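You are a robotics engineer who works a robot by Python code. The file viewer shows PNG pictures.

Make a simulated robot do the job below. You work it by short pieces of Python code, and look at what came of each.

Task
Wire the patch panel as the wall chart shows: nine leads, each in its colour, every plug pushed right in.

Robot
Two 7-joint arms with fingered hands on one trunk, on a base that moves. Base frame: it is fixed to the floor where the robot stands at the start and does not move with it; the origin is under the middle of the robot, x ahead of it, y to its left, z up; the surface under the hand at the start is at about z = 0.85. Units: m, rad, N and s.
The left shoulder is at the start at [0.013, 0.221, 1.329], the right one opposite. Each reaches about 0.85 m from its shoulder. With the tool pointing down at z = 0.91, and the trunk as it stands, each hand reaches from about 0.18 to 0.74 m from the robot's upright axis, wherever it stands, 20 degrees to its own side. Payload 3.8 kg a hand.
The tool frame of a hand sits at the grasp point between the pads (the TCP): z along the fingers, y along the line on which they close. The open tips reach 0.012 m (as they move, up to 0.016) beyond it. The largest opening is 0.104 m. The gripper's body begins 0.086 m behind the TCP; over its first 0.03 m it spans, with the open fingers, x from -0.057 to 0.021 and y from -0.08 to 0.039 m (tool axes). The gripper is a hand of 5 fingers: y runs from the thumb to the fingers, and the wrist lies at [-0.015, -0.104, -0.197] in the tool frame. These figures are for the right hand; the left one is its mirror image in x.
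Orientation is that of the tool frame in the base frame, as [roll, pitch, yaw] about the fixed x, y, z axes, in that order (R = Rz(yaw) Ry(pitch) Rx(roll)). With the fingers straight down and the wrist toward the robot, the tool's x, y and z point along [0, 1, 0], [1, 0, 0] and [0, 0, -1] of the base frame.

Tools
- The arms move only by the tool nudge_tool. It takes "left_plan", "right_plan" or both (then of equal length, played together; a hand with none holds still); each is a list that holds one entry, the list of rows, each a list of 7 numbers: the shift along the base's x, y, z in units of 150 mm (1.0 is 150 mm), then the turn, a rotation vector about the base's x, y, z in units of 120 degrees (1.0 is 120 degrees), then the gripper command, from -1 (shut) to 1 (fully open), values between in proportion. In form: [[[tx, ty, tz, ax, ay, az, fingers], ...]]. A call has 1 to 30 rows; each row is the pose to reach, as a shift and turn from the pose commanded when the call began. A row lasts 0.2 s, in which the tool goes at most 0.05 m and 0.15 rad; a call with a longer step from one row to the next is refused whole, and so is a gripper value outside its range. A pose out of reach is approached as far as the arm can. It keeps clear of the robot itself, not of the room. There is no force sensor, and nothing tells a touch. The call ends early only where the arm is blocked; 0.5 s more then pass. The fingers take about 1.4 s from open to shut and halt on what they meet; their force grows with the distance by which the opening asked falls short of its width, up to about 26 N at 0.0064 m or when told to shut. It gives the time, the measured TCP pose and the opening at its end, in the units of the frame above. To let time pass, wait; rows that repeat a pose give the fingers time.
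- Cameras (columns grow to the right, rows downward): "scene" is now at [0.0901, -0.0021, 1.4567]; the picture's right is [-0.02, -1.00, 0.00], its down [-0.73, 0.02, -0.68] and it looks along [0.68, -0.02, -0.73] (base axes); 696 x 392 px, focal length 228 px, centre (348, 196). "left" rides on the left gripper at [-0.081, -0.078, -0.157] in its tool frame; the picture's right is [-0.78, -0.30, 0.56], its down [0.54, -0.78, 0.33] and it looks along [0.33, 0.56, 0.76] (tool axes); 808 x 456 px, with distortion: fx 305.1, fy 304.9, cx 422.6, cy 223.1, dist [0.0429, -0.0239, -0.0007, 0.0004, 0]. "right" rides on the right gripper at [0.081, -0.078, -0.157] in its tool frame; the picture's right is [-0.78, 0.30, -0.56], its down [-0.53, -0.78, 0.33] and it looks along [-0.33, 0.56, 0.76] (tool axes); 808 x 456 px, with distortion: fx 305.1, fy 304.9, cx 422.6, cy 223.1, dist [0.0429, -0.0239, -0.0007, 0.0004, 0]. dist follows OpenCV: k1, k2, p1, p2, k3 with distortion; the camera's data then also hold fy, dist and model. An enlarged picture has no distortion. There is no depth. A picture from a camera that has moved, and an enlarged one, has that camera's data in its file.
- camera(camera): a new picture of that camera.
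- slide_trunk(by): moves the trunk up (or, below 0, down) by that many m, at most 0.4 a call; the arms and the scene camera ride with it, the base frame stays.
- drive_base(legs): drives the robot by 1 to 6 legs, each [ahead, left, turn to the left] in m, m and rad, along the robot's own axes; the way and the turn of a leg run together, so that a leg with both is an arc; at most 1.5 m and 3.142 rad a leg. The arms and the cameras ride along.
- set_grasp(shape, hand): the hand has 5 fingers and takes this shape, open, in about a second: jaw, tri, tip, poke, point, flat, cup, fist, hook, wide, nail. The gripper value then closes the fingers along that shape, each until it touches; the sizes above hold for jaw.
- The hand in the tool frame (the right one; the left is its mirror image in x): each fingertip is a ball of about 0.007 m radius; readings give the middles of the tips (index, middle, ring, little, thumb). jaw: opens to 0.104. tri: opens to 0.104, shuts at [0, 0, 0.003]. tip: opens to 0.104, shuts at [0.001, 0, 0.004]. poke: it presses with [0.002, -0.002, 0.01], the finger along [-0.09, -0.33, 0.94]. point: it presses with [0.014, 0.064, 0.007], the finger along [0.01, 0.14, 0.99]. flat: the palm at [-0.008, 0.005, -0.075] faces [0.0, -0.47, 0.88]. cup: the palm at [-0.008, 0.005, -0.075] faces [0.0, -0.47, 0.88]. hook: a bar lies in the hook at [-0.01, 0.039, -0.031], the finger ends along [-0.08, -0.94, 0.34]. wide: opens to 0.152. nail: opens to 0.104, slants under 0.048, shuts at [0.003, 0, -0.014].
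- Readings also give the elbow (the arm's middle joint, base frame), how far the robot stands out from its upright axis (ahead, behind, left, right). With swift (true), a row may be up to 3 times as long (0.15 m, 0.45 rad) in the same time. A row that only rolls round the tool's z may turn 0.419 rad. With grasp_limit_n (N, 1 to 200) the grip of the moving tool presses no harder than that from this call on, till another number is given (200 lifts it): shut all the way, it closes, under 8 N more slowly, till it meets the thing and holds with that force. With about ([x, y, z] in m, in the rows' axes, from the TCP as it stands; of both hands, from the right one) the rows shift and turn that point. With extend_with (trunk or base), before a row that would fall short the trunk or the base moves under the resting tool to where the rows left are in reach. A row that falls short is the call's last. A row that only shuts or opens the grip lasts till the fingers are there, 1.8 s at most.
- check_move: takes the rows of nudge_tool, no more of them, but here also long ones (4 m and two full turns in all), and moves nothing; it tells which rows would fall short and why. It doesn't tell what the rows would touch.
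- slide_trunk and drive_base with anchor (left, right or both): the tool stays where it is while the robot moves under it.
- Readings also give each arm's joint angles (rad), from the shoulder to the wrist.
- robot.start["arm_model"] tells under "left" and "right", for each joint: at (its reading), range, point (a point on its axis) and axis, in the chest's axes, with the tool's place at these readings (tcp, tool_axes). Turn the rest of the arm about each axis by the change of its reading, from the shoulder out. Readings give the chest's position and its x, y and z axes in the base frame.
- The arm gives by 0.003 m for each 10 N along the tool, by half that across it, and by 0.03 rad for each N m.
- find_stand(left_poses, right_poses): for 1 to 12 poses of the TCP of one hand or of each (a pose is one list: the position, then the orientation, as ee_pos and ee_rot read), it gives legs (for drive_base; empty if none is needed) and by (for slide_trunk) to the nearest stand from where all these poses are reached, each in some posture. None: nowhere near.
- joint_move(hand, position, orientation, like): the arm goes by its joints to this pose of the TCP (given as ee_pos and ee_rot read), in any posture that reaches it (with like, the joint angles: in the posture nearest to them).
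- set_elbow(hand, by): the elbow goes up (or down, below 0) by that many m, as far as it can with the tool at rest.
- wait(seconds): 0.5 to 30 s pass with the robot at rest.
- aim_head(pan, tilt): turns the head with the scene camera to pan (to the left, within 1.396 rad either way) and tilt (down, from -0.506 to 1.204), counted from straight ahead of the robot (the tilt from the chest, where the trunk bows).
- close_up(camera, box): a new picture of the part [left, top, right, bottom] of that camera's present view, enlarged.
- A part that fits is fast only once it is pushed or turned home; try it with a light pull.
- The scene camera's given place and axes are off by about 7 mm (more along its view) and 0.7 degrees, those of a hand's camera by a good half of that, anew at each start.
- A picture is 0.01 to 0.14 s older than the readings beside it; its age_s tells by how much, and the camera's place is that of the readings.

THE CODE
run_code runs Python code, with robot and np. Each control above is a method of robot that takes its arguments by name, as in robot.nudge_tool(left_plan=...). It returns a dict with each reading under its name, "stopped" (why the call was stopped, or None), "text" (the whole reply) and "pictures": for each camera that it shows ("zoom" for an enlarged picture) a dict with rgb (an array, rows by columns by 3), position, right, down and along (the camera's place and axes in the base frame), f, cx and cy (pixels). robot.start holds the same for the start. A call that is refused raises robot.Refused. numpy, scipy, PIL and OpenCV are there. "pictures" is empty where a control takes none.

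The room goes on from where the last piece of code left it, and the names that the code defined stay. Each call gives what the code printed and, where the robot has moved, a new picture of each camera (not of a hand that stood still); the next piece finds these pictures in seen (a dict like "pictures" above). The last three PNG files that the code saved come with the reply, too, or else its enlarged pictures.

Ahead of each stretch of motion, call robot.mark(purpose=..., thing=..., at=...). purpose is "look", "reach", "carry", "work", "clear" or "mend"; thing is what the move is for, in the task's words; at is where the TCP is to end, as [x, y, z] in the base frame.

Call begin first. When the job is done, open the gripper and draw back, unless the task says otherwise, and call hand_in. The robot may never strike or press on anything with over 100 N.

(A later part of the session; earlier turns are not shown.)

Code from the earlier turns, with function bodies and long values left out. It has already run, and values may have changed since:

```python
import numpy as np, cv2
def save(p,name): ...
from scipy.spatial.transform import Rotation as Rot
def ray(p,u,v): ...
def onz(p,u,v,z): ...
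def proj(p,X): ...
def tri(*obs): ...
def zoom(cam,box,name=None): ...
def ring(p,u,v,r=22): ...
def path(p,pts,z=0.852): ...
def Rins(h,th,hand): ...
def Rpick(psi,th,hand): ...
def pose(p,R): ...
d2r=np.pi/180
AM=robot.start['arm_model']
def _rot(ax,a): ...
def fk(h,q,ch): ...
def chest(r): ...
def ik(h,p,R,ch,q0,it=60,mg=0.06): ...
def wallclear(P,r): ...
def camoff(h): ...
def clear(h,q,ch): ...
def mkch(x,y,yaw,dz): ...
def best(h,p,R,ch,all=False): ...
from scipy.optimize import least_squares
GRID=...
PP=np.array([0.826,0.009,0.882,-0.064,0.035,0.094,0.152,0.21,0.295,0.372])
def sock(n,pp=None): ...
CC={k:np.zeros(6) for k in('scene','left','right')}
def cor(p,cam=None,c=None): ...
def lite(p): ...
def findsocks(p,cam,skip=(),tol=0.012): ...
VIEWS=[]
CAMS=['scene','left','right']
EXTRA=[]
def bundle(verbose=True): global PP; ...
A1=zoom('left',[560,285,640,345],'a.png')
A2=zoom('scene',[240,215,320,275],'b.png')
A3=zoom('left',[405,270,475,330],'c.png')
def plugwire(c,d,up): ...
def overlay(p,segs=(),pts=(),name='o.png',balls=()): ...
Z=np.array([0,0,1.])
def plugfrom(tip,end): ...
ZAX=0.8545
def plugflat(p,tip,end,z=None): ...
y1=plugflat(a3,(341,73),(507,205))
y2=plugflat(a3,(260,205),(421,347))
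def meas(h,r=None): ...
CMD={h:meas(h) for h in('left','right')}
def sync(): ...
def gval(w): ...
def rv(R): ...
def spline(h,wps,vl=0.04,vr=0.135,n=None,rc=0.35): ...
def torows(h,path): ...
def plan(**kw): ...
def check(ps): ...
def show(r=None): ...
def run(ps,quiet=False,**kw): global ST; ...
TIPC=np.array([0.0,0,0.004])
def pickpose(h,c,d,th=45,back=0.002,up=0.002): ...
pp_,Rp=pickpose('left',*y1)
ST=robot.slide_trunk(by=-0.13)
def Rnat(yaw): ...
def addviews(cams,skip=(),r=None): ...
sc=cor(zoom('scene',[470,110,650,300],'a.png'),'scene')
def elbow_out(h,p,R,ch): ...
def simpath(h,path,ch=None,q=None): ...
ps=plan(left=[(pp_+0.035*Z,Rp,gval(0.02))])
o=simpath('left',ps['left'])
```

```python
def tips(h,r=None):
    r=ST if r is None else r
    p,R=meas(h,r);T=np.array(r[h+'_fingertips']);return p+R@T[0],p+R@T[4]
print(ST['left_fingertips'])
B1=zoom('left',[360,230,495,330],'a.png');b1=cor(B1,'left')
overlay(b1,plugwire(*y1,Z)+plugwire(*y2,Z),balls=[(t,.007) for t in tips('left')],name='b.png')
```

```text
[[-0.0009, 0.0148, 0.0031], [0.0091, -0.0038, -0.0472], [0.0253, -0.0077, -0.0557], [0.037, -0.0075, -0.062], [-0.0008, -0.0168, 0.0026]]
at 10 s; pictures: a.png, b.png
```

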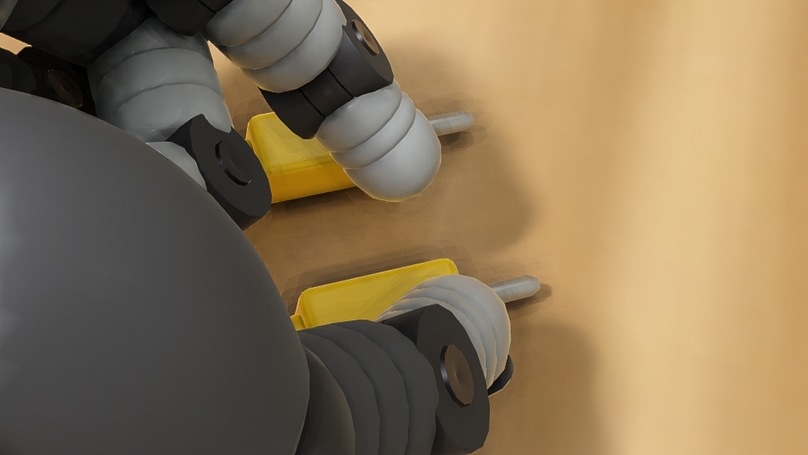

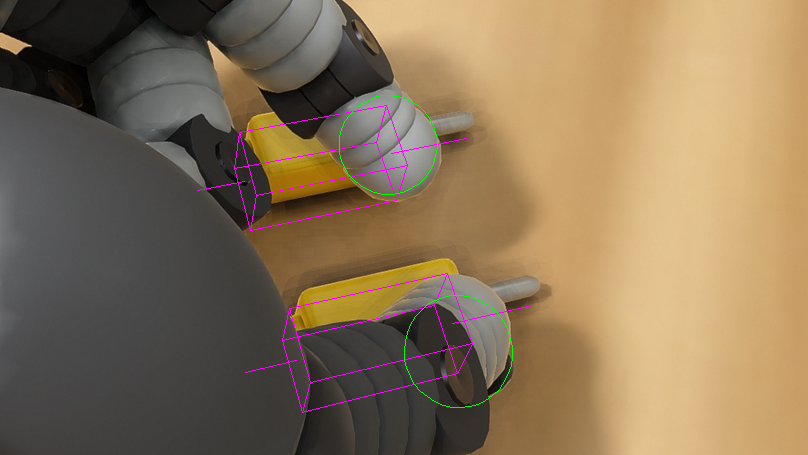

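```python
FP={}   # free points: name -> xyz
FOBS=[] # (cam, pose id, picture, name, uv)
ONAX=set()  # free points that lie at plug-axis height over the bench
def bundle(verbose=True):
    global PP,ZAX
    ids=sorted({v[1] for v in VIEWS}|{v[1] for v in FOBS});ni=len(ids);fn=list(FP);k0=28+6*ni
    def res(x,rep=False):
        pp=x[:10];cc={c:x[10+6*i:16+6*i] for i,c in enumerate(CAMS)};out=[]
        for cam,i,p,o in VIEWS:
            if not o: continue
            k=28+6*ids.index(i);q=cor(p,c=cc[cam]+x[k:k+6])
            X=np.array([sock(n,pp) for n in o]);uv=np.array(list(o.values()))
            dd=(X-q['position'])@q['along']
            e=(np.atleast_2d(proj(q,X))-uv)*dd[:,None]/p['f']
            if rep and i>=ids[-1]-4: print(cam,i,len(o),'rms mm',round(1e3*np.sqrt((e**2).mean()),3),x[k:k+6]*1e3)
            out+=list(e.ravel()/0.00015)
        for cam,i,p,n,uv in FOBS:
            k=28+6*ids.index(i);q=cor(p,c=cc[cam]+x[k:k+6]);j=k0+3*fn.index(n);X=x[j:j+3]
            e=(proj(q,X)-uv)*((X-q['position'])@q['along'])/p['f'];out+=list(e/0.0004)
        for n in ONAX: out.append((x[k0+3*fn.index(n)+2]-x[-1])/0.0004)
        for cam,p,X,uv,sg in EXTRA:
            q=cor(p,c=cc[cam]);dd=(X-q['position'])@q['along'];e=(proj(q,X)-uv)*dd/p['f'];out+=list(e/sg)
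            if rep: print('extra',cam,e*1e3)
        for c in CAMS:
            s=1 if c=='scene' else .55
            out+=list(cc[c]/(s*np.array([.004,.004,.007,.007,.007,.007])))
        for j in range(ni): out+=list(x[28+6*j:34+6*j]/np.array([.0006]*3+[.0015]*3))
        out+=list((pp-PP)/0.05);out.append((pp[4]-.035)/5e-5);out.append((x[-1]-ZAX)/0.05)
        return np.array(out)
    x0=np.r_[PP,CC['scene'],CC['left'],CC['right'],np.zeros(6*ni),np.ravel([FP[n] for n in fn]),ZAX]
    s=least_squares(res,x0,x_scale=0.001,loss='soft_l1',f_scale=3)
    PP=s.x[:10];ZAX=s.x[-1]
    for j,n in enumerate(fn): FP[n]=s.x[k0+3*j:k0+3*j+3]
    for i,c in enumerate(CAMS): CC[c]=s.x[10+6*i:16+6*i]
    if verbose:
        res(s.x,True);sd=np.sqrt(np.diag(np.linalg.inv(s.jac.T@s.jac)))
        print('PP',PP,'\nsd',sd[:4]*1e3,'ZAX',ZAX,sd[-1])
        for i,c in enumerate(CAMS): print(c,CC[c]*1e3,sd[10+6*i:16+6*i]*1e3)
def fobs(n,*obs,ax=True):
    for cam,i,p,uv in obs: FOBS.append((cam,i,lite(p),n,np.array(uv,float)))
    if n not in FP: FP[n]=onz(cor(obs[0][2],obs[0][0]),*obs[0][3],ZAX)
    if ax: ONAX.add(n)
fobs('b1t',('left',5,A1,(218,74)),('scene',3,A2,(453,76)));fobs('b1e',('left',5,A1,(229,398)),('scene',3,A2,(390,149)))
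fobs('b2t',('left',5,A1,(456,74)),('scene',3,A2,(508,99)));fobs('b2e',('left',5,A1,(464,416)),('scene',3,A2,(444,173)))
fobs('y1t',('left',5,A3,(341,73)),('left',9,B1,(540,285)));fobs('y2t',('left',5,A3,(260,205)),('left',9,B1,(473,119)))
p_,R_=meas('left');EXTRA.append(('left',lite(B1),p_+R_@np.array([-0.0005,0.0155,0.003]),np.array([390.,150]),0.0007))
bundle();print(FP)
a3=cor(A3,'left');y1=plugflat(a3,(341,73),(507,205));y2=plugflat(a3,(260,205),(421,347))
overlay(cor(B1,'left'),plugwire(*y1,Z)+plugwire(*y2,Z),balls=[(t,.007) for t in tips('left')],name='b.png')
```

```text
left 5 10 rms mm 0.028 [ 0.1284  0.5258 -0.1264 -1.0322 -0.1356  1.8693]
scene 6 15 rms mm 0.02 [ 0.1633 -0.1534  0.3328 -0.4077  0.0023  0.1145]
right 7 15 rms mm 0.015 [ 0.4185 -0.3657 -0.2842  1.1033  0.0467  0.3652]
left 8 3 rms mm 0.034 [-0.4587 -0.1447  0.0352  0.2729 -0.8708 -0.7034]
extra left [ 0.5726 -0.9041]
PP [ 0.8238  0.0129  0.8871 -0.0607  0.035   0.0941  0.1521  0.2101  0.2939  0.368 ] 
sd [0.9959 0.92   1.7686 1.9066] ZAX 0.8576078750141689 0.0018702125174394181
scene [-0.6897 -4.2724 -3.2243  1.0147 -5.8447 -1.7369] [1.2668 1.1604 1.7774 1.3762 1.6285 1.6612]
left [ 0.2042 -0.9337  1.4251 -2.5912 -4.6827  1.6898] [0.6274 0.726  1.8649 1.6518 1.7204 1.8218]
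right [-0.6427 -1.3772 -6.3472 -1.7428 -5.05    3.9324] [1.3844 0.8956 1.5646 1.6279 1.3261 1.6983]
{'b1t': array([0.6976, 0.1853, 0.8576]), 'b1e': array([0.6577, 0.2116, 0.8576]), 'b2t': array([0.6816, 0.1577, 0.8576]), 'b2e': array([0.6424, 0.1853, 0.8576]), 'y1t': array([0.8184, 0.3481, 0.8576]), 'y2t': array([0.8039, 0.3767, 0.8576])}
centre [0.7949 0.3353 0.8576] heading 26.5 len 0.0484
centre [0.7804 0.3638 0.8576] heading 26.5 len 0.0486
at 10 s; pictures: b.png
```

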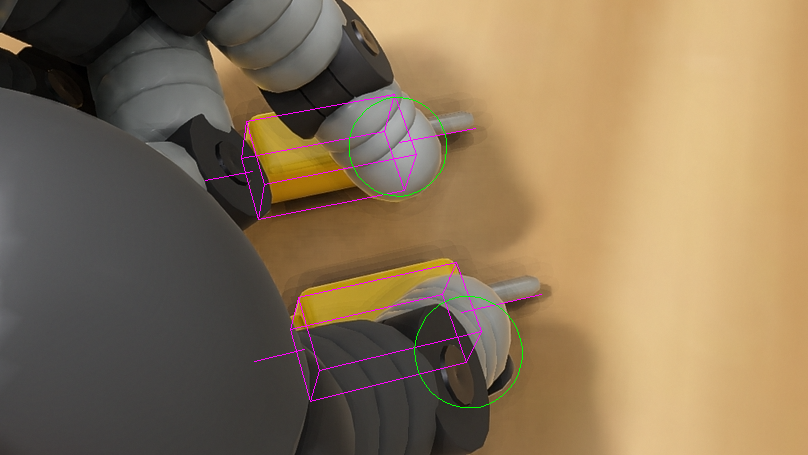

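```python
ZAX=0.8565
b1=cor(B1,'left');d=y1[1];c=onz(b1,540,285,ZAX)-d*0.027;print(c)
CMD['left']=meas('left')
pp_,Rp=pickpose('left',c,d)
run(plan(left=[(pp_,Rp,None)],vl=0.015))
B2=zoom('left',[360,230,495,330],'a.png');b2=cor(B2,'left')
overlay(b2,plugwire(c,d,Z),balls=[(t,.007) for t in tips('left')],name='b.png')
```

```text
[0.7947 0.3374 0.8565]
left pos [0.7882 0.3344 0.8618] err mm [-2.2 -0.8  0.5] rot err [-0.002 -0.009 -0.002] gap 0.0186 q [0.613, 0.054, -0.284, 1.283, -0.792, -1.705, 2.459] elbow [0.3887, 0.2755, 0.9559]
right pos [ 0.608  -0.1704  0.9654] err mm [ 0.4 -0.7 -1.7] rot err [ 0.001 -0.    -0.   ] gap 0.1039 q [-0.599, 2.21, 0.508, 2.279, 1.021, -0.841, 1.484] elbow [0.3162, -0.3969, 1.3202]
t 11.3 stopped None chest [0.1632, 0.058, 1.1977]
at 11 s; pictures: scene, left, a.png, b.png
```

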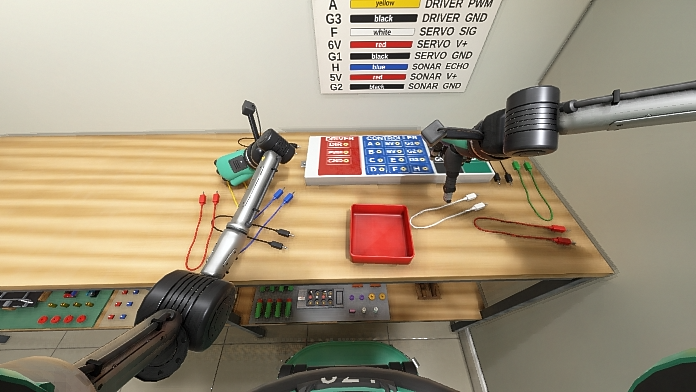

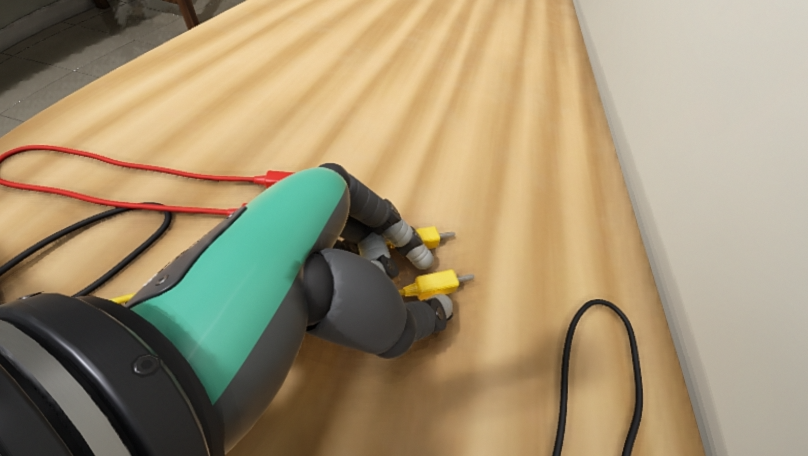

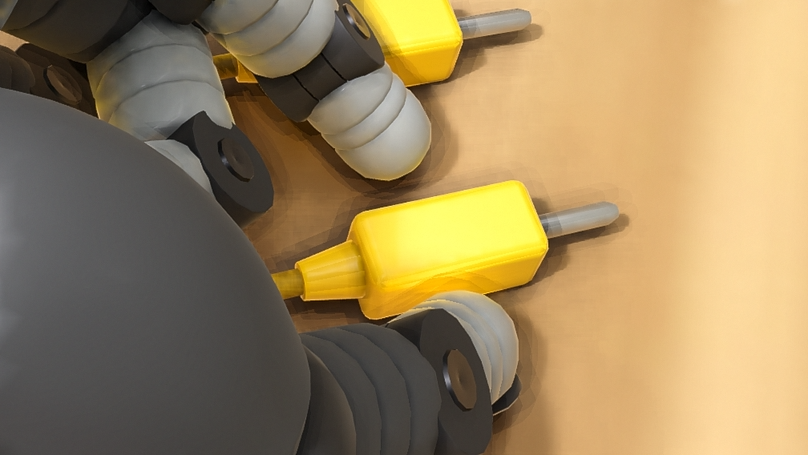

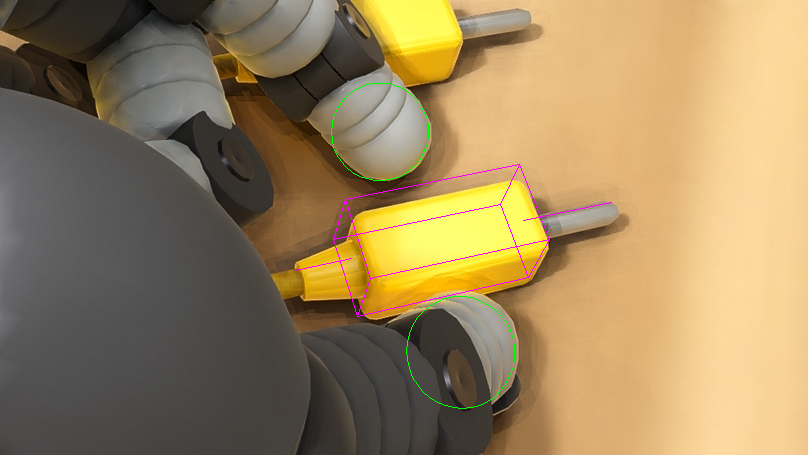

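```python
print(ST['left_fingertips'],tips('left'))
def grip(h,g,**kw):
    return run({h:[(CMD[h][0],CMD[h][1],g)]},**kw)
grip('left',-1)
print(ST['left_fingertips'],tips('left'))
B3=zoom('left',[360,230,495,330],'a.png')
```

```text
[[-0.0006, 0.0166, 0.0037], [0.0091, -0.0029, -0.0463], [0.0249, -0.0068, -0.0547], [0.0359, -0.0082, -0.0621], [-0.0017, -0.0181, 0.0027]] (array([0.7836, 0.3506, 0.8595]), array([0.799 , 0.3196, 0.8612]))
left pos [0.7882 0.3339 0.862 ] err mm [-2.2 -1.3  0.7] rot err [-0.003 -0.007 -0.002] gap 0.0039 q [0.613, 0.054, -0.284, 1.285, -0.791, -1.707, 2.459] elbow [0.3887, 0.2755, 0.9559]
right pos [ 0.608  -0.1705  0.9652] err mm [ 0.4 -0.8 -1.9] rot err [ 0.001 -0.    -0.   ] gap 0.1039 q [-0.599, 2.21, 0.508, 2.279, 1.021, -0.841, 1.484] elbow [0.3162, -0.3969, 1.3202]
t 12.0 stopped None chest [0.1632, 0.0579, 1.1977]
[[-0.0008, 0.0122, 0.0051], [0.0091, -0.0029, -0.0463], [0.0249, -0.0068, -0.0547], [0.0359, -0.0082, -0.0621], [-0.0016, -0.0118, 0.004]] (array([0.7865, 0.3467, 0.8589]), array([0.797 , 0.3251, 0.8604]))
at 12 s; pictures: scene, left, a.png
```

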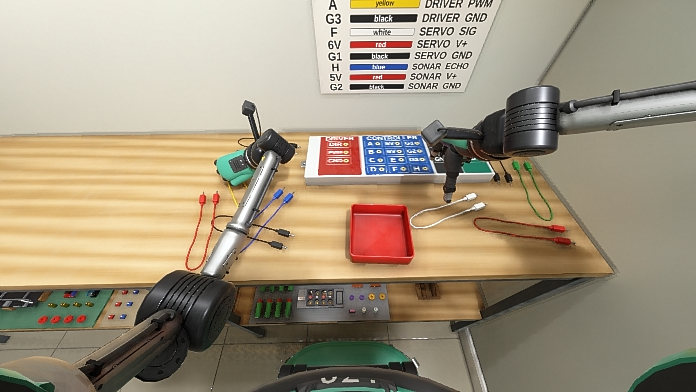

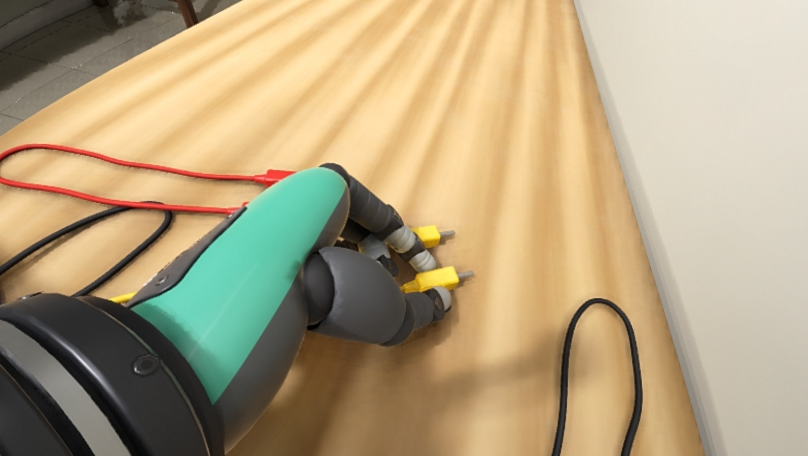

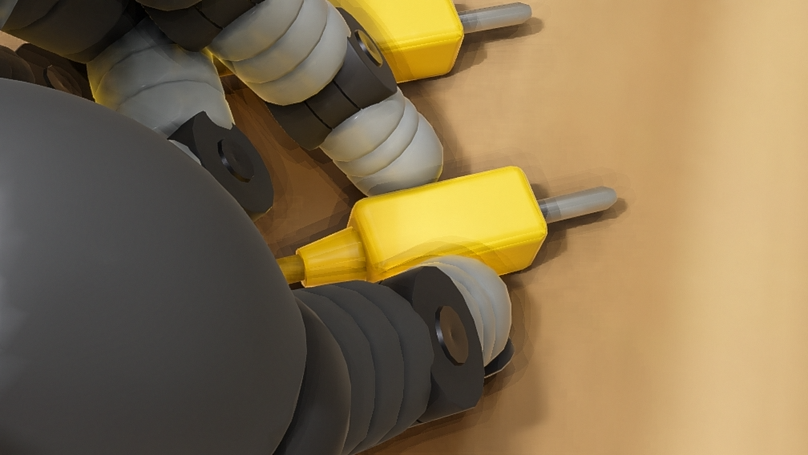

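```python
def Rmid(h,yaw,tilt):
    # pinch line pointing along yaw (deg), fingers leaning forward by tilt
    return Rot.from_euler('z',yaw*d2r).as_matrix()@Rot.from_euler('y',-tilt*d2r).as_matrix()@Rnat(0)
def pin_dir(h,th=45):
    return np.array([np.sin(th*d2r)*(1 if h=='right' else -1),0,np.cos(th*d2r)])
sync()
p0=CMD['left'][0]
for hh in(20,30,40):
  for tgt in('A','PWM'):
    Ri=Rins(hh*d2r,45*d2r,'left');tip_t=np.array([0,0,.004])+0.030*pin_dir('left')
    hov=sock(tgt)+0.015*Z-Ri@tip_t
    ps=plan(left=[(p0+0.04*Z,None,None),([0.77,0.2,0.96],Rmid('left',15,20),None),(hov,Ri,None)])
    o=simpath('left',ps['left']);print(hh,tgt,len(o),max(x[1] for x in o),round(min(x[2] for x in o),3),o[-1][0].round(2),o[-1][3],check(ps)[0][:150])
```

```text
20 A 27 0.0 0.021 [ 1.17  0.05 -1.18  1.19  0.35 -0.91 -0.24] [0.4785 0.2469 1.0648] left hand would fall short: row 26 (row 26: the arm would meet the robot's body; short by 0.019 m and 4.625 rad; another posture of the arm reaches th
20 PWM 27 0.0 0.021 [ 1.05  0.39 -1.13  1.6   0.38 -0.98 -0.25] [0.4587 0.3467 1.044 ] left hand would fall short: row 26 (row 26: the arm would meet the robot's body; short by 0.01 m and 3.752 rad; another posture of the arm reaches the
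30 A 26 0.0 0.021 [ 1.16 -0.05 -1.15  1.11  0.18 -1.03 -0.08] [0.4735 0.2195 1.0639] every row is in reach
left fingertips at the last pose, as now bent (base frame): [[0.824, -0.09, 0.93], [0.791, -0.092, 0.974], [0.794, -0.086, 0.991
30 PWM 26 0.0 0.021 [ 1.03  0.3  -1.11  1.56  0.22 -1.12 -0.1 ] [0.4595 0.3214 1.0358] every row is in reach
left fingertips at the last pose, as now bent (base frame): [[0.795, 0.006, 0.93], [0.762, 0.004, 0.974], [0.765, 0.01, 0.991], 
40 A 25 0.0 0.021 [ 1.17 -0.16 -1.14  0.98  0.06 -1.13  0.06] [0.4679 0.1882 1.0705] every row is in reach
left fingertips at the last pose, as now bent (base frame): [[0.826, -0.089, 0.93], [0.793, -0.097, 0.974], [0.795, -0.09, 0.991
40 PWM 25 0.0 0.021 [ 1.03  0.2  -1.1   1.49  0.09 -1.26  0.03] [0.4614 0.2938 1.0332] every row is in reach
left fingertips at the last pose, as now bent (base frame): [[0.797, 0.007, 0.93], [0.764, -0.001, 0.974], [0.766, 0.006, 0.991]
at 12 s; pictures: scene
```

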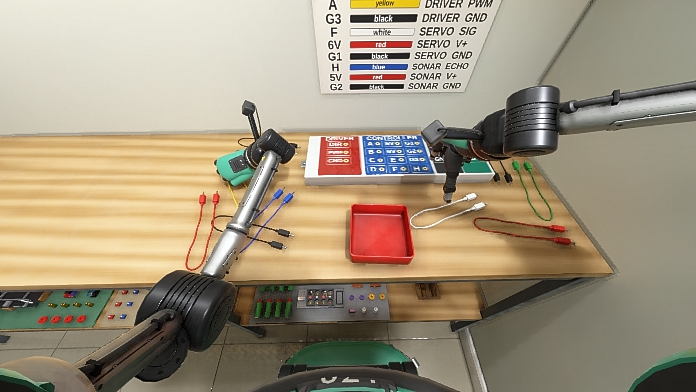

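```python
def torows(h,path):
    p0,R0_=CMD[h];out=[];prev=np.zeros(3)
    for p,R,g in path:
        v=rv(R@R0_.T);a_=np.linalg.norm(v)
        if a_>1e-6:
            v2=v*(1-2*np.pi/a_)
            if np.linalg.norm(v2-prev)<np.linalg.norm(v-prev): v=v2
        prev=v;out.append(list(map(float,np.r_[(p-p0)/0.15,v/(2*np.pi/3),np.clip(g,-1,1)])))
    return out
robot.mark(purpose='carry',thing='yellow lead to socket A',at=list(map(float,sock('A')+0.02*Z)))
run(plan(left=[(p0+0.04*Z,None,None),([0.77,0.2,0.96],Rmid('left',15,20),None)]))
B4=zoom('left',[360,230,495,330],'a.png');zoom('scene',[190,110,340,240],'b.png')
```

```text
left pos [0.769  0.1998 0.9588] err mm [-1.  -0.2 -1.2] rot err [ 0.003  0.001 -0.005] gap 0.0086 q [0.648, 0.459, -0.592, 1.899, -0.093, -1.477, 0.908] elbow [0.3883, 0.3791, 0.9791]
right pos [ 0.6083 -0.1703  0.9652] err mm [0.3 0.2 0. ] rot err [0.    0.001 0.   ] gap 0.1039 q [-0.599, 2.21, 0.508, 2.279, 1.021, -0.841, 1.484] elbow [0.3162, -0.3969, 1.3202]
t 15.7 stopped None chest [0.1636, 0.0581, 1.1978]
at 16 s; pictures: scene, left, a.png, b.png
```

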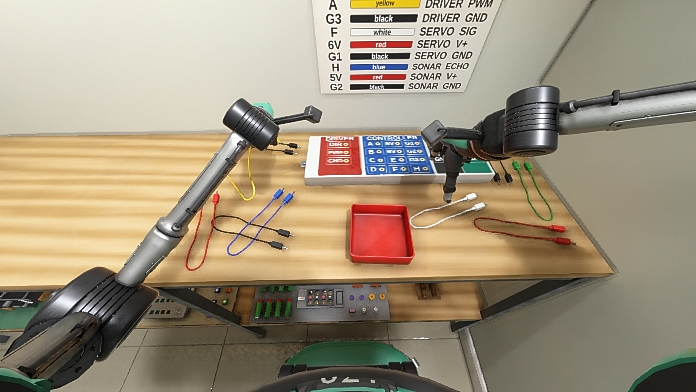

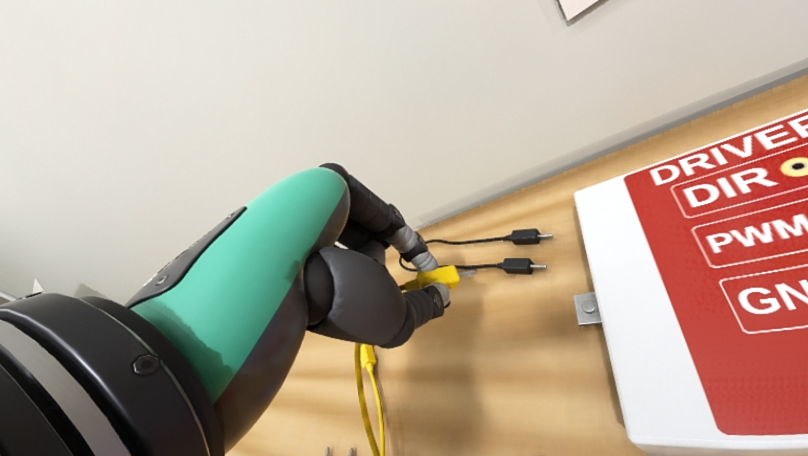

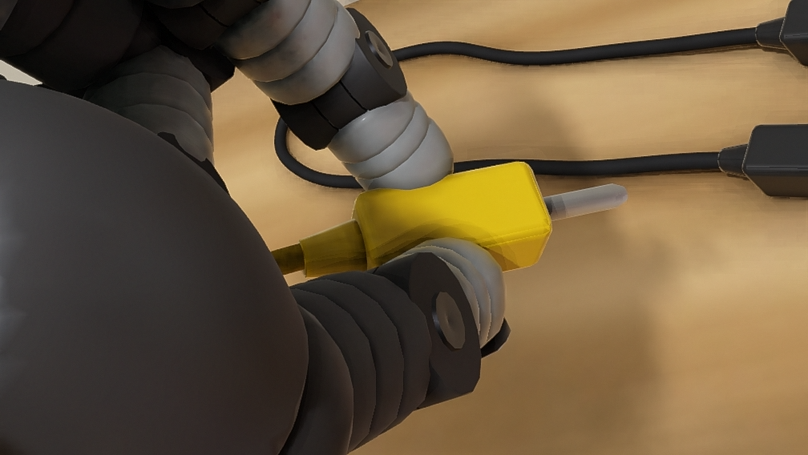

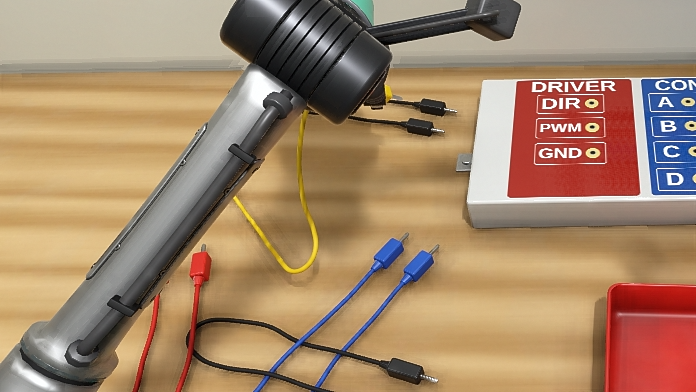

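```python
robot.mark(purpose='carry',thing='yellow lead to DRIVER PWM',at=list(map(float,sock('PWM')+0.02*Z)))
Ri=Rins(35*d2r,45*d2r,'left');tip_t=np.array([0,0,.004])+0.030*pin_dir('left')
hov=sock('PWM')+0.012*Z-Ri@tip_t
run(plan(left=[(hov+np.array([-.01,.04,.02]),Rins(50*d2r,42*d2r,'left'),None),(hov,Ri,None)]))
B5=zoom('left',[390,220,525,320],'a.png');R5=zoom('right',[190,0,325,90],'b.png')
```

```text
left pos [0.786  0.0141 0.9303] err mm [-0.5  0.7 -1.6] rot err [-0.    -0.008 -0.005] gap 0.0074 q [1.021, 0.255, -1.108, 1.536, 0.136, -1.18, -0.031] elbow [0.4578, 0.3095, 1.0313]
right pos [ 0.6084 -0.1703  0.9654] err mm [0.4 0.2 0.2] rot err [0.    0.001 0.   ] gap 0.1039 q [-0.6, 2.21, 0.508, 2.279, 1.019, -0.84, 1.485] elbow [0.3162, -0.3969, 1.3202]
t 19.1 stopped None chest [0.1636, 0.0581, 1.1983]
at 19 s; pictures: scene, left, a.png, b.png
```

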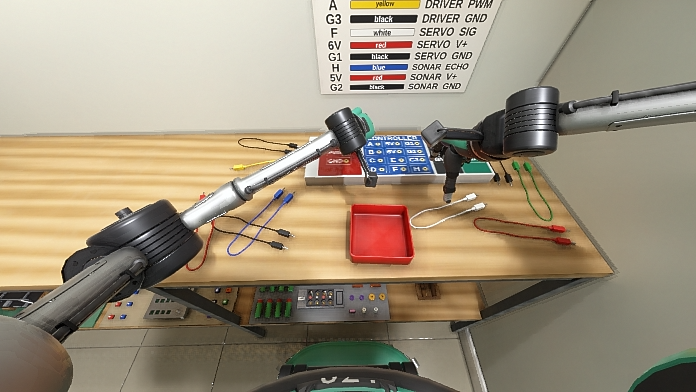

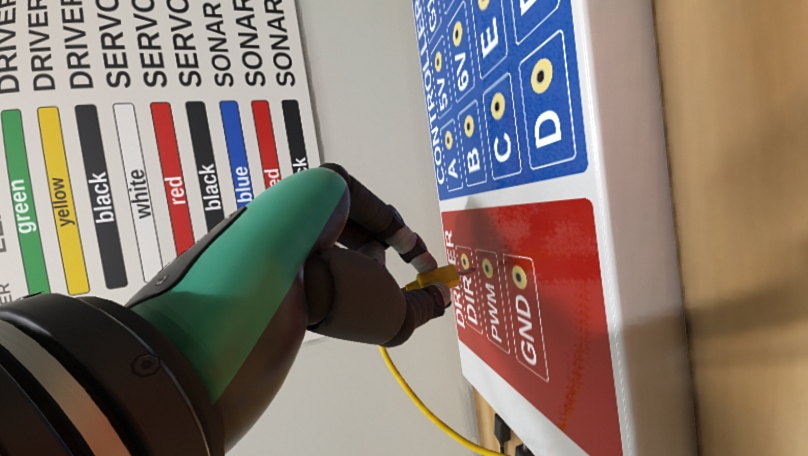

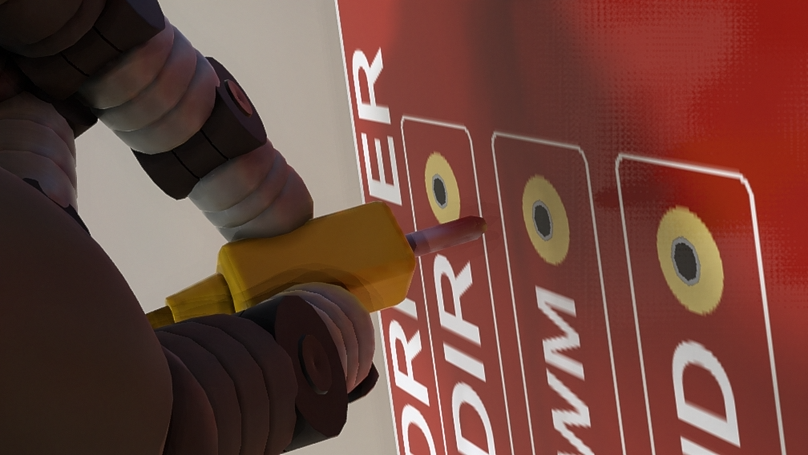

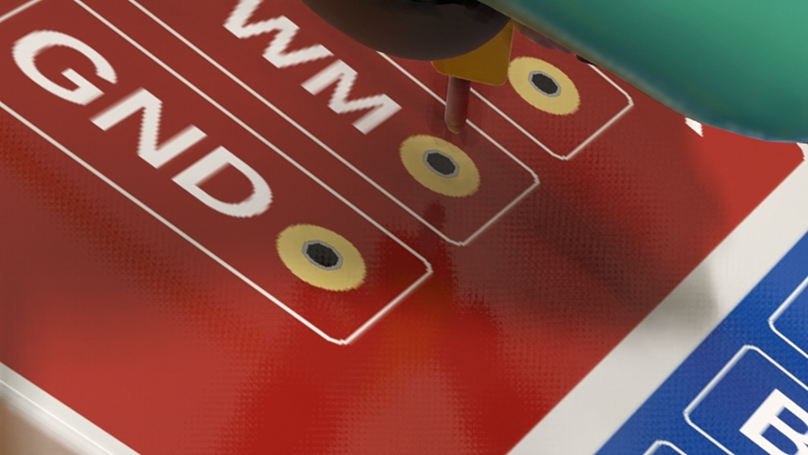

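```python
def ring(p,u,v,r=22):
    im=p['rgb'].astype(np.float32)
    u0,v0=max(0,int(u-r)),max(0,int(v-r))
    s=im[v0:int(v+r)+1,u0:int(u+r)+1]
    k=4 if r<40 else 2
    s=cv2.resize(s,None,fx=k,fy=k,interpolation=cv2.INTER_CUBIC)
    R,G,B=s[...,0],s[...,1],s[...,2]
    m=((G>1.14*B+3)&(G>60)&(R>=G-6)&(G>0.66*R)).astype(np.uint8)
    m=cv2.morphologyEx(m,cv2.MORPH_OPEN,np.ones((3,3),np.uint8))
    m=cv2.morphologyEx(m,cv2.MORPH_CLOSE,np.ones((5,5),np.uint8))
    cs,_=cv2.findContours(m,cv2.RETR_EXTERNAL,cv2.CHAIN_APPROX_NONE)
    cs=[c for c in cs if len(c)>30]
    if not cs: return None
    c0=np.array([(u-u0)*k,(v-v0)*k])
    c=min(cs,key=lambda c:np.linalg.norm(c[:,0].mean(0)-c0))
    hull=cv2.convexHull(c)
    if len(hull)<6 or cv2.contourArea(c)<0.93*cv2.contourArea(hull): return None
    (x,y),(a,b),t=cv2.fitEllipse(hull)
    return np.array([u0+(x+.5)/k,v0+(y+.5)/k,a/k,b/k])
def findsocks(p,cam,skip=(),tol=0.006):
    q=cor(p,cam);o={}
    H,W=p['rgb'].shape[:2]
    for n in GRID:
        if n in skip: continue
        X=sock(n);dd=(X-q['position'])@q['along']
        if dd<0.03: continue
        u,v=proj(q,X);s=p['f']/dd
        if not(0.007*s<u<W-0.007*s and 0.007*s<v<H-0.007*s): continue
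        e=ring(p,u,v,r=max(14,(tol+0.008)*s))
        if e is None: continue
        t=np.linspace(0,6.28,24);pr=proj(q,X+0.0066*np.c_[np.cos(t),np.sin(t),0*t]).astype(np.float32)
        c_,(a_,b_),_=cv2.fitEllipse(pr)
        if np.hypot(e[0]-u,e[1]-v)<tol*s and abs(e[2]/a_-1)<.11 and abs(e[3]/b_-1)<.08: o[n]=e[:2]-(np.array(c_)-[u,v])
    return o
def register(cam,pics,skip=(),man=None,keep=True):
    """one pose correction for all pictures taken by cam at this rest"""
    os_=[findsocks(p,cam,skip) for p in pics]
    if man: os_[0].update({k:np.array(v,float) for k,v in man.items()})
    def res(x):
        out=list(x/np.array([.001]*3+[.002]*3))
        for p,o in zip(pics,os_):
            if not o: continue
            q=cor(p,c=CC[cam]+x);X=np.array([sock(n) for n in o]);dd=(X-q['position'])@q['along']
            out+=list(((np.atleast_2d(proj(q,X))-np.array(list(o.values())))*dd[:,None]/p['f']).ravel()/0.0001)
        return np.array(out)
    s=least_squares(res,np.zeros(6),x_scale=.001,loss='soft_l1',f_scale=2)
    print(cam,[list(o) for o in os_],'dx',(s.x*1e3).round(1),'rms mm',round(float(np.sqrt(np.mean(s.fun[6:]**2)))*.1,3) if len(s.fun)>6 else None)
    if keep:
        i=max([v[1] for v in VIEWS]+[v[1] for v in FOBS])+1
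        for p,o in zip(pics,os_): VIEWS.append((cam,i,lite(p),o))
    return [cor(p,c=CC[cam]+s.x) for p in pics]
B5w=zoom('left',[410,0,620,200]);R5w=zoom('right',[280,50,480,240])
b5,_=register('left',[B5,B5w]);r5,_=register('right',[R5,R5w])
T=tri((b5,486,222),(r5,455,133));Bs=tri((b5,413,244),(r5,458,78))
print(T,Bs,(T[0]-sock('PWM'))*1e3,(T[0]-Bs[0])*1e3)
d5=(T[0]-Bs[0])/np.linalg.norm(T[0]-Bs[0])
p_,R_=meas('left');print('tip in tool',R_.T@(T[0]-p_),R_.T@d5,ST['left_fingertips'])
overlay(b5,plugwire(T[0]-0.027*d5,d5,R_[:,1]),[sock('PWM')],'a.png',[(t,.007) for t in tips('left')]);overlay(r5,plugwire(T[0]-0.027*d5,d5,R_[:,1]),[sock('PWM')],'b.png')
```

```text
left [['DIR', 'PWM', 'DGND'], ['A', 'B', 'C', 'D', 'V5', 'V6']] dx [ 0.2 -1.   0.3 -1.  -1.1  3. ] rms mm 0.085
right [['DIR', 'PWM', 'DGND'], ['A', 'B', 'C', 'D', 'V5', 'V6', 'E', 'F', 'G1', 'G2', 'G3', 'H']] dx [-0.   1.1 -1.5 -0.5  0.2 -1.1] rms mm 0.018
(array([0.7869, 0.0131, 0.8973]), [0.0001, 0.0001]) (array([0.7844, 0.0135, 0.9099]), [0.0001, 0.0001]) [-1.9258 -1.8593 10.1879] [  2.5448  -0.365  -12.6254]
tip in tool [-0.0233  0.0012  0.0233] [-0.5952  0.1313  0.7928] [[-0.0011, 0.0109, 0.0044], [0.0081, -0.0014, -0.0588], [0.0248, -0.0041, -0.066], [0.0372, -0.004, -0.0712], [-0.0021, -0.0108, 0.003]]
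at 19 s; pictures: a.png, b.png
```

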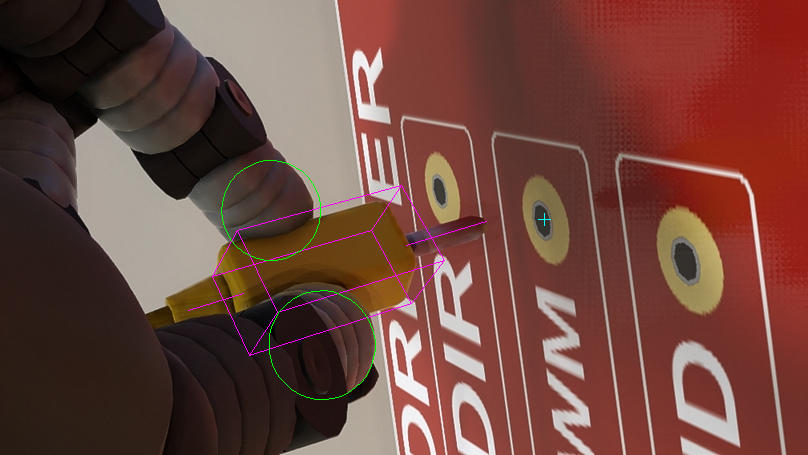

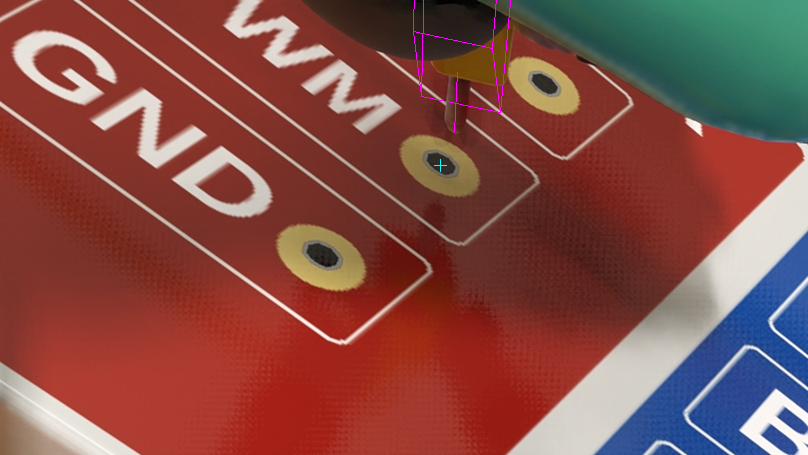

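```python
def fitplug(h,obs,prior=True,name=None,sd_y=0.0008):
    p_,R_=meas(h);T0=p_+R_@(TIPC+0.029*pin_dir(h));d0=R_@pin_dir(h);e1=R_[:,1];e2=np.cross(d0,e1)
    tp=np.array(ST[h+'_fingertips']);mid=p_+R_@((tp[0]+tp[4])/2)
    def un(x):
        d=d0+x[3]*e1+x[4]*e2;return T0+x[:3],d/np.linalg.norm(d)
    def res(x):
        T,d=un(x);out=[]
        for p,s,uv in obs:
            sc_=((T-p['position'])@p['along'])/p['f']
            if s is None:
                a_=proj(p,T);b_=proj(p,T-0.03*d);n=(b_-a_)/np.linalg.norm(b_-a_);w=np.array(uv)-a_
                out.append((n[0]*w[1]-n[1]*w[0])*sc_/0.0002)
            else: out+=list((proj(p,T-s*d)-uv)*sc_/(0.0002 if s==0 else 0.0004))
        w=mid-T;w=w-(w@d)*d
        out+=[x[3]/0.04,(w@e1)/sd_y,(w@e2)/0.004,x[4]/0.3]
        return np.array(out)
    s=least_squares(res,np.zeros(5),x_scale=[.001]*3+[.02]*2);T,d=un(s.x);w=mid-T
    print('tip',T,'dir',d,'tilt deg %.1f'%np.degrees(np.arccos(-d[2])),'| tool tip',R_.T@(T-p_),'dir',R_.T@d,'grip from tip %.4f off %.4f %.4f'%(-w@d,(w-(w@d)*d)@e1,(w-(w@d)*d)@e2),'res',s.fun.round(1))
    done=[]
    for p,_,_ in obs:
        if not any(p is q for q in done):
            done.append(p);overlay(p,plugwire(T-0.027*d,d,e1),[sock(name)] if name else [],'abc'[len(done)-1]+'.png')
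    return T,d
T,d=fitplug('left',[(b5,0,(486,222)),(b5,.048,(171,308)),(b5,None,(413,244)),(r5,0,(455,133)),(r5,None,(458,80))],name='PWM')
print((T-sock('PWM'))*1e3)
T1,d1=fitplug('left',[(b5,0,(486,222)),(b5,.048,(171,308)),(b5,None,(413,244))],name='PWM')
print((T1-sock('PWM'))*1e3)
```

```text
tip [0.7868 0.0133 0.8973] dir [ 0.0513 -0.0425 -0.9978] tilt deg 3.8 | tool tip [-0.0234  0.001   0.0234] dir [-0.6978  0.0596  0.7138] grip from tip 0.0293 off 0.0008 -0.0018 res [ 0.6  0.3 -0.1  0.7 -0.8 -1.3 -0.5 -1.6  1.5  1.  -0.5 -0. ]
[-2.0278 -1.7194 10.1476]
tip [0.7884 0.0136 0.8966] dir [ 0.025  -0.0433 -0.9987] tilt deg 2.9 | tool tip [-0.0228  0.0016  0.0249] dir [-0.7139  0.0452  0.6988] grip from tip 0.0300 off -0.0002 0.0004 res [ 0.3  0.7 -0.2  0.3 -0.8  1.1 -0.3  0.1  0. ]
[-0.4238 -1.3727  9.4712]
at 19 s; pictures: b.png, a.png
```

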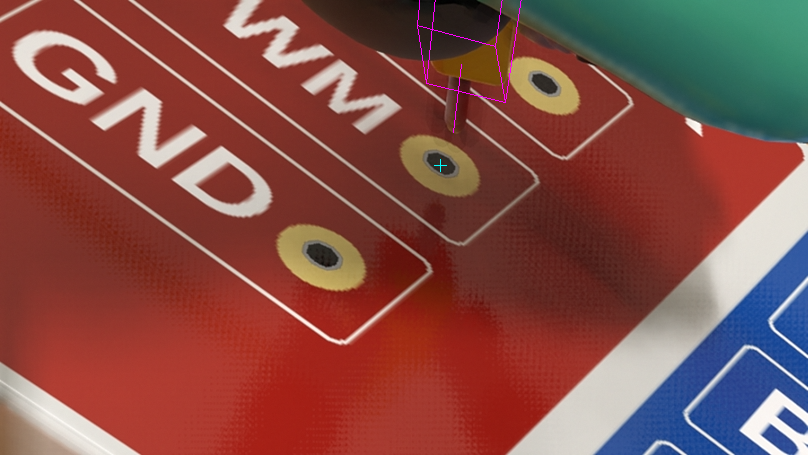

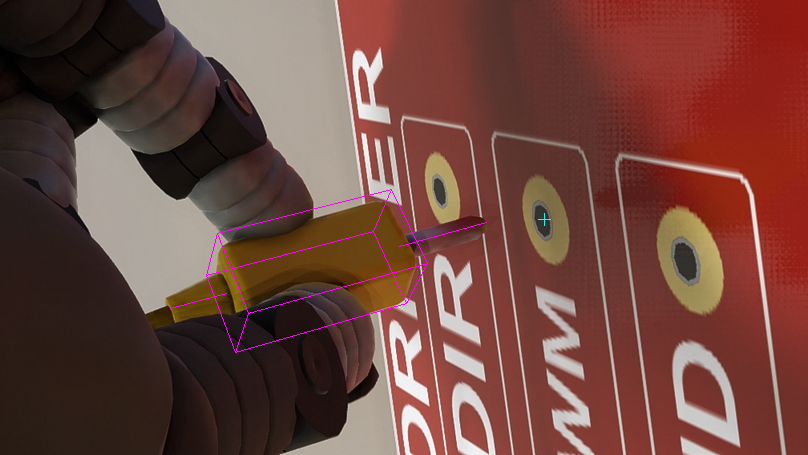

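```python
def align(h,T,d,name,height=0.002,gain=1.0,n=3):
    ax=np.cross(d,-Z);Rc=Rot.from_rotvec(gain*ax/max(np.linalg.norm(ax),1e-9)*np.arccos(-d[2])).as_matrix()
    p,R=meas(h);CMD[h]=(p,R)
    pn=sock(name)+height*Z+Rc@(p-T)
    return run(plan(**{h:[(pn,Rc@R,None)]},vl=0.008,n=n))
robot.mark(purpose='work',thing='yellow plug into DRIVER PWM',at=list(map(float,sock('PWM')+0.015*Z)))
align('left',T,d,'PWM')
B6=zoom('left',[400,225,510,305]);R6=zoom('right',[215,0,315,65])
b6,_=register('left',[B6,zoom('left',[410,0,620,200])]);r6,_=register('right',[R6,R5w])
overlay(b6,[],[sock('PWM')],'a.png');overlay(r6,[],[sock('PWM')],'b.png')
```

```text
left pos [0.791  0.0155 0.9219] err mm [ 1.3  1.1 -0.3] rot err [0.006 0.005 0.002] gap 0.0073 q [1.049, 0.22, -1.112, 1.463, 0.19, -1.204, -0.086] elbow [0.464, 0.3005, 1.0373]
right pos [ 0.6084 -0.1703  0.9652] err mm [0.4 0.2 0. ] rot err [0.    0.001 0.   ] gap 0.1039 q [-0.6, 2.211, 0.508, 2.278, 1.019, -0.84, 1.485] elbow [0.3162, -0.3969, 1.3202]
t 20.4 stopped None chest [0.1635, 0.0582, 1.1983]
left [['DIR', 'DGND'], ['A', 'B', 'C', 'D', 'V5', 'V6']] dx [-1.4  0.6 -0.  -0.7  0.5  0.4] rms mm 0.013
right [['DIR', 'DGND'], ['A', 'B', 'C', 'D', 'V5', 'V6', 'E', 'F', 'G1', 'G2', 'G3', 'H']] dx [-0.1  1.1 -1.4 -0.5  0.5 -1.2] rms mm 0.022
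at 21 s; pictures: scene, left, a.png, b.png
```

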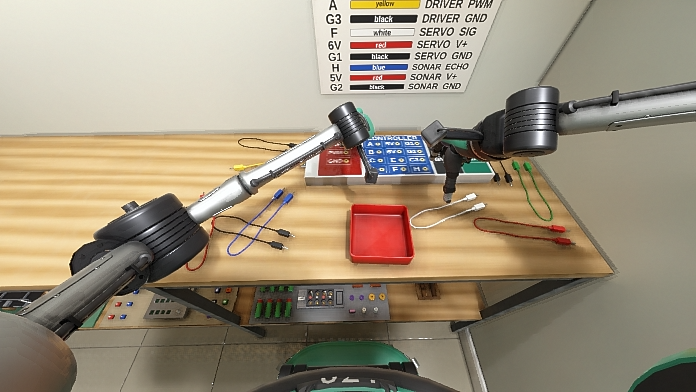

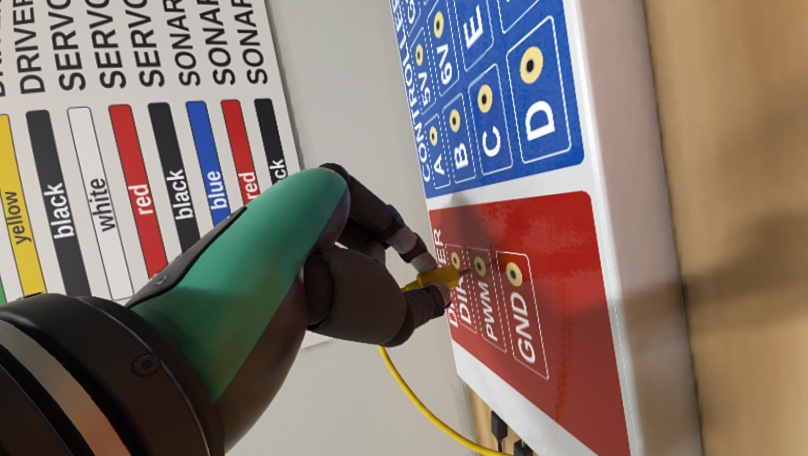

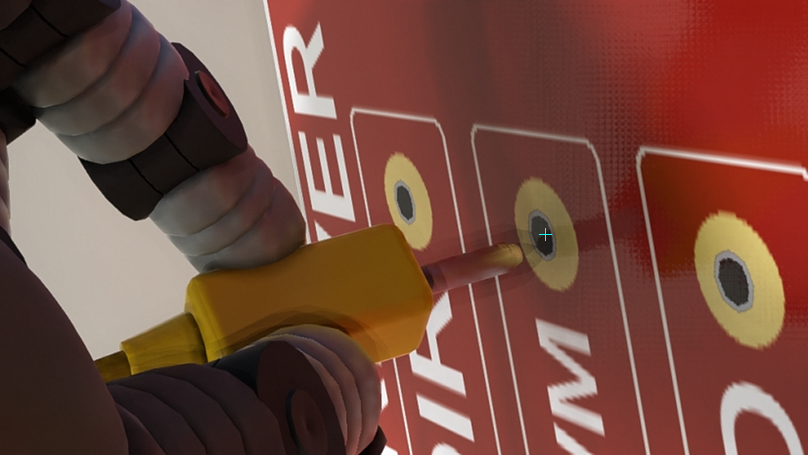

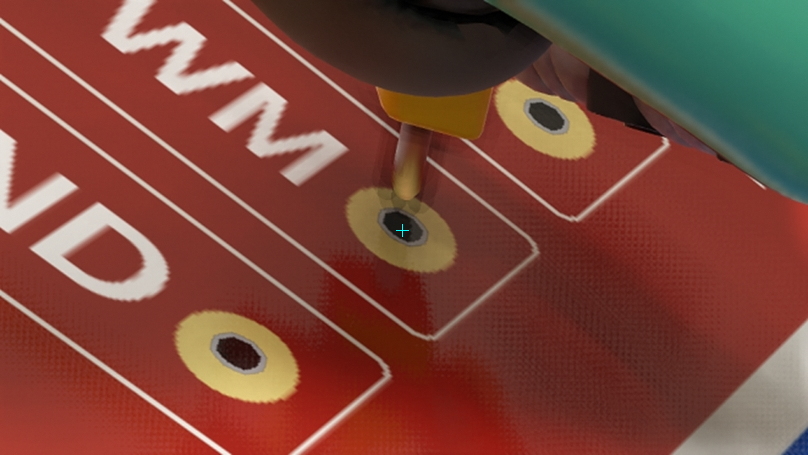

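```python
T,d=fitplug('left',[(b6,0,(522,252)),(b6,.048,(127,358)),(b6,None,(428,277)),(r6,0,(406,199)),(r6,None,(415,125))],name='PWM')
print((T-sock('PWM'))*1e3)
```

```text
tip [0.7915 0.0167 0.8892] dir [-0.0189 -0.0011 -0.9998] tilt deg 1.1 | tool tip [-0.022   0.0015  0.0241] dir [-0.7088  0.0572  0.7031] grip from tip 0.0290 off -0.0001 0.0002 res [-0.5 -0.4  0.5  0.7  0.1 -2.1 -0.2 -2.   1.4 -0.1  0.   0. ]
[2.6549 1.6569 2.0968]
at 21 s; pictures: a.png, b.png
```

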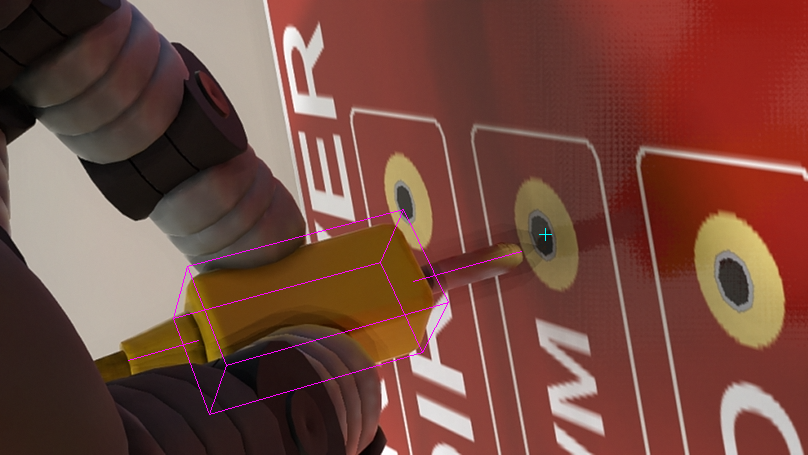

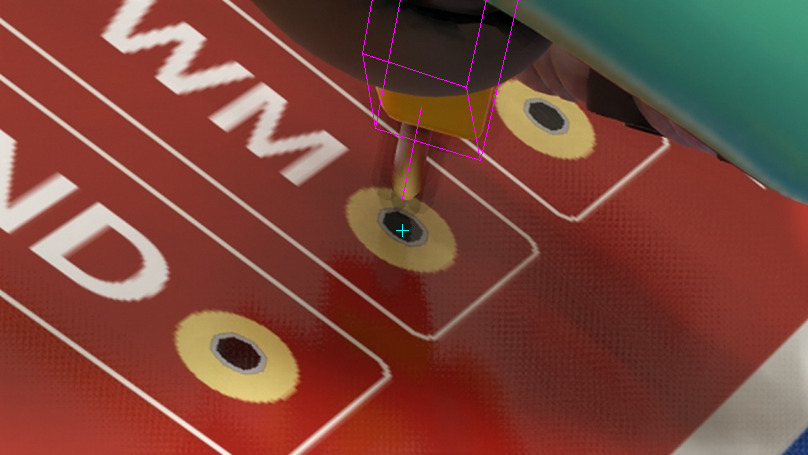

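```python
def fitplug(h,obs,name=None,sd_y=0.0008,ov=True):
    p_,R_=meas(h);T0=p_+R_@(TIPC+0.029*pin_dir(h));d0=R_@pin_dir(h);e1=R_[:,1];e2=np.cross(d0,e1)
    tp=np.array(ST[h+'_fingertips']);mid=p_+R_@((tp[0]+tp[4])/2)
    def un(x):
        d=d0+x[3]*e1+x[4]*e2;return T0+x[:3],d/np.linalg.norm(d)
    def res(x):
        T,d=un(x);out=[]
        for p,s,uv in obs:
            sc_=((T-p['position'])@p['along'])/p['f']
            a_=proj(p,T);b_=proj(p,T-0.03*d);n=(b_-a_)/np.linalg.norm(b_-a_)
            if s is None:
                w=np.array(uv)-a_;out.append((n[0]*w[1]-n[1]*w[0])*sc_/0.0002)
            elif s==0: out+=list((proj(p,T-0.0013*d)-n*0.0013/sc_-uv)*sc_/0.0002)
            else: out+=list((proj(p,T-s*d)-uv)*sc_/0.0004)
        w=mid-T;w=w-(w@d)*d
        out+=[x[3]/0.04,(w@e1)/sd_y,(w@e2)/0.004,x[4]/0.3]
        return np.array(out)
    s=least_squares(res,np.zeros(5),x_scale=[.001]*3+[.02]*2);T,d=un(s.x);w=mid-T
    print('tip',T,'dir',d,'tilt deg %.1f'%np.degrees(np.arccos(-d[2])),'| tool tip',R_.T@(T-p_),'dir',R_.T@d,'grip from tip %.4f off %.4f %.4f'%(-w@d,(w-(w@d)*d)@e1,(w-(w@d)*d)@e2),'res',s.fun.round(1))
    if name: print('offset mm',((T-sock(name))*1e3).round(2))
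    done=[]
    for p,_,_ in obs:
        if ov and not any(p is q for q in done):
            done.append(p);overlay(p,plugwire(T-0.027*d,d,e1),[sock(name)] if name else [],'abc'[len(done)-1]+'.png')
    return T,d
T,d=fitplug('left',[(b6,0,(522,252)),(b6,.048,(127,358)),(b6,None,(428,277)),(r6,0,(406,199)),(r6,None,(415,125))],name='PWM',ov=False)
Mb=np.c_[b6['right'],b6['down'],b6['along']];Tcam=Mb.T@(T-b6['position'])
def shift(h,dp,n=2,**kw): return run(plan(**{h:[(CMD[h][0]+np.array(dp),None,None)]},n=n,**kw))
e=T-sock('PWM');shift('left',[-e[0],-e[1],-0.0005])
B7=zoom('left',[400,225,510,305]);R7=zoom('right',[215,0,315,65])
b7,_=register('left',[B7,zoom('left',[410,0,620,200])]);r7,_=register('right',[R7,R5w],keep=False)
T7=b7['position']+np.c_[b7['right'],b7['down'],b7['along']]@Tcam;print((T7-sock('PWM'))*1e3)
overlay(b7,[],[sock('PWM'),T7],'a.png');overlay(r7,[],[sock('PWM'),T7],'b.png')
```

```text
tip [0.7917 0.0167 0.8892] dir [-0.0112  0.001  -0.9999] tilt deg 0.6 | tool tip [-0.0218  0.0016  0.0243] dir [-0.7033  0.0598  0.7084] grip from tip 0.0289 off -0.0001 0.0002 res [-0.5 -0.2  0.4  0.6  0.2 -2.1 -0.1 -2.1  1.5 -0.1  0.  -0. ]
offset mm [2.88 1.72 2.14]
left pos [0.7865 0.0155 0.9225] err mm [-0.3  2.8  0.8] rot err [0.006 0.005 0.002] gap 0.0073 q [1.044, 0.223, -1.114, 1.48, 0.185, -1.215, -0.08] elbow [0.4635, 0.3027, 1.0378]
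right pos [ 0.6083 -0.1703  0.9652] err mm [0.3 0.2 0. ] rot err [0.    0.001 0.   ] gap 0.1039 q [-0.6, 2.211, 0.508, 2.278, 1.019, -0.84, 1.485] elbow [0.3162, -0.3969, 1.3202]
t 21.4 stopped None chest [0.1635, 0.0582, 1.1983]
left [['PWM', 'DGND'], ['A', 'B', 'C', 'D', 'V5', 'V6']] dx [-0.7  0.4 -0.5  0.7 -0.8 -0.1] rms mm 0.013
right [['PWM', 'DGND'], ['A', 'B', 'C', 'D', 'V5', 'V6', 'E', 'F', 'G1', 'G2', 'G3', 'H']] dx [-0.3  1.1 -1.3 -0.4  1.  -1.3] rms mm 0.039
[-1.4363  0.7013  1.9358]
at 21 s; pictures: scene, left, a.png, b.png
```

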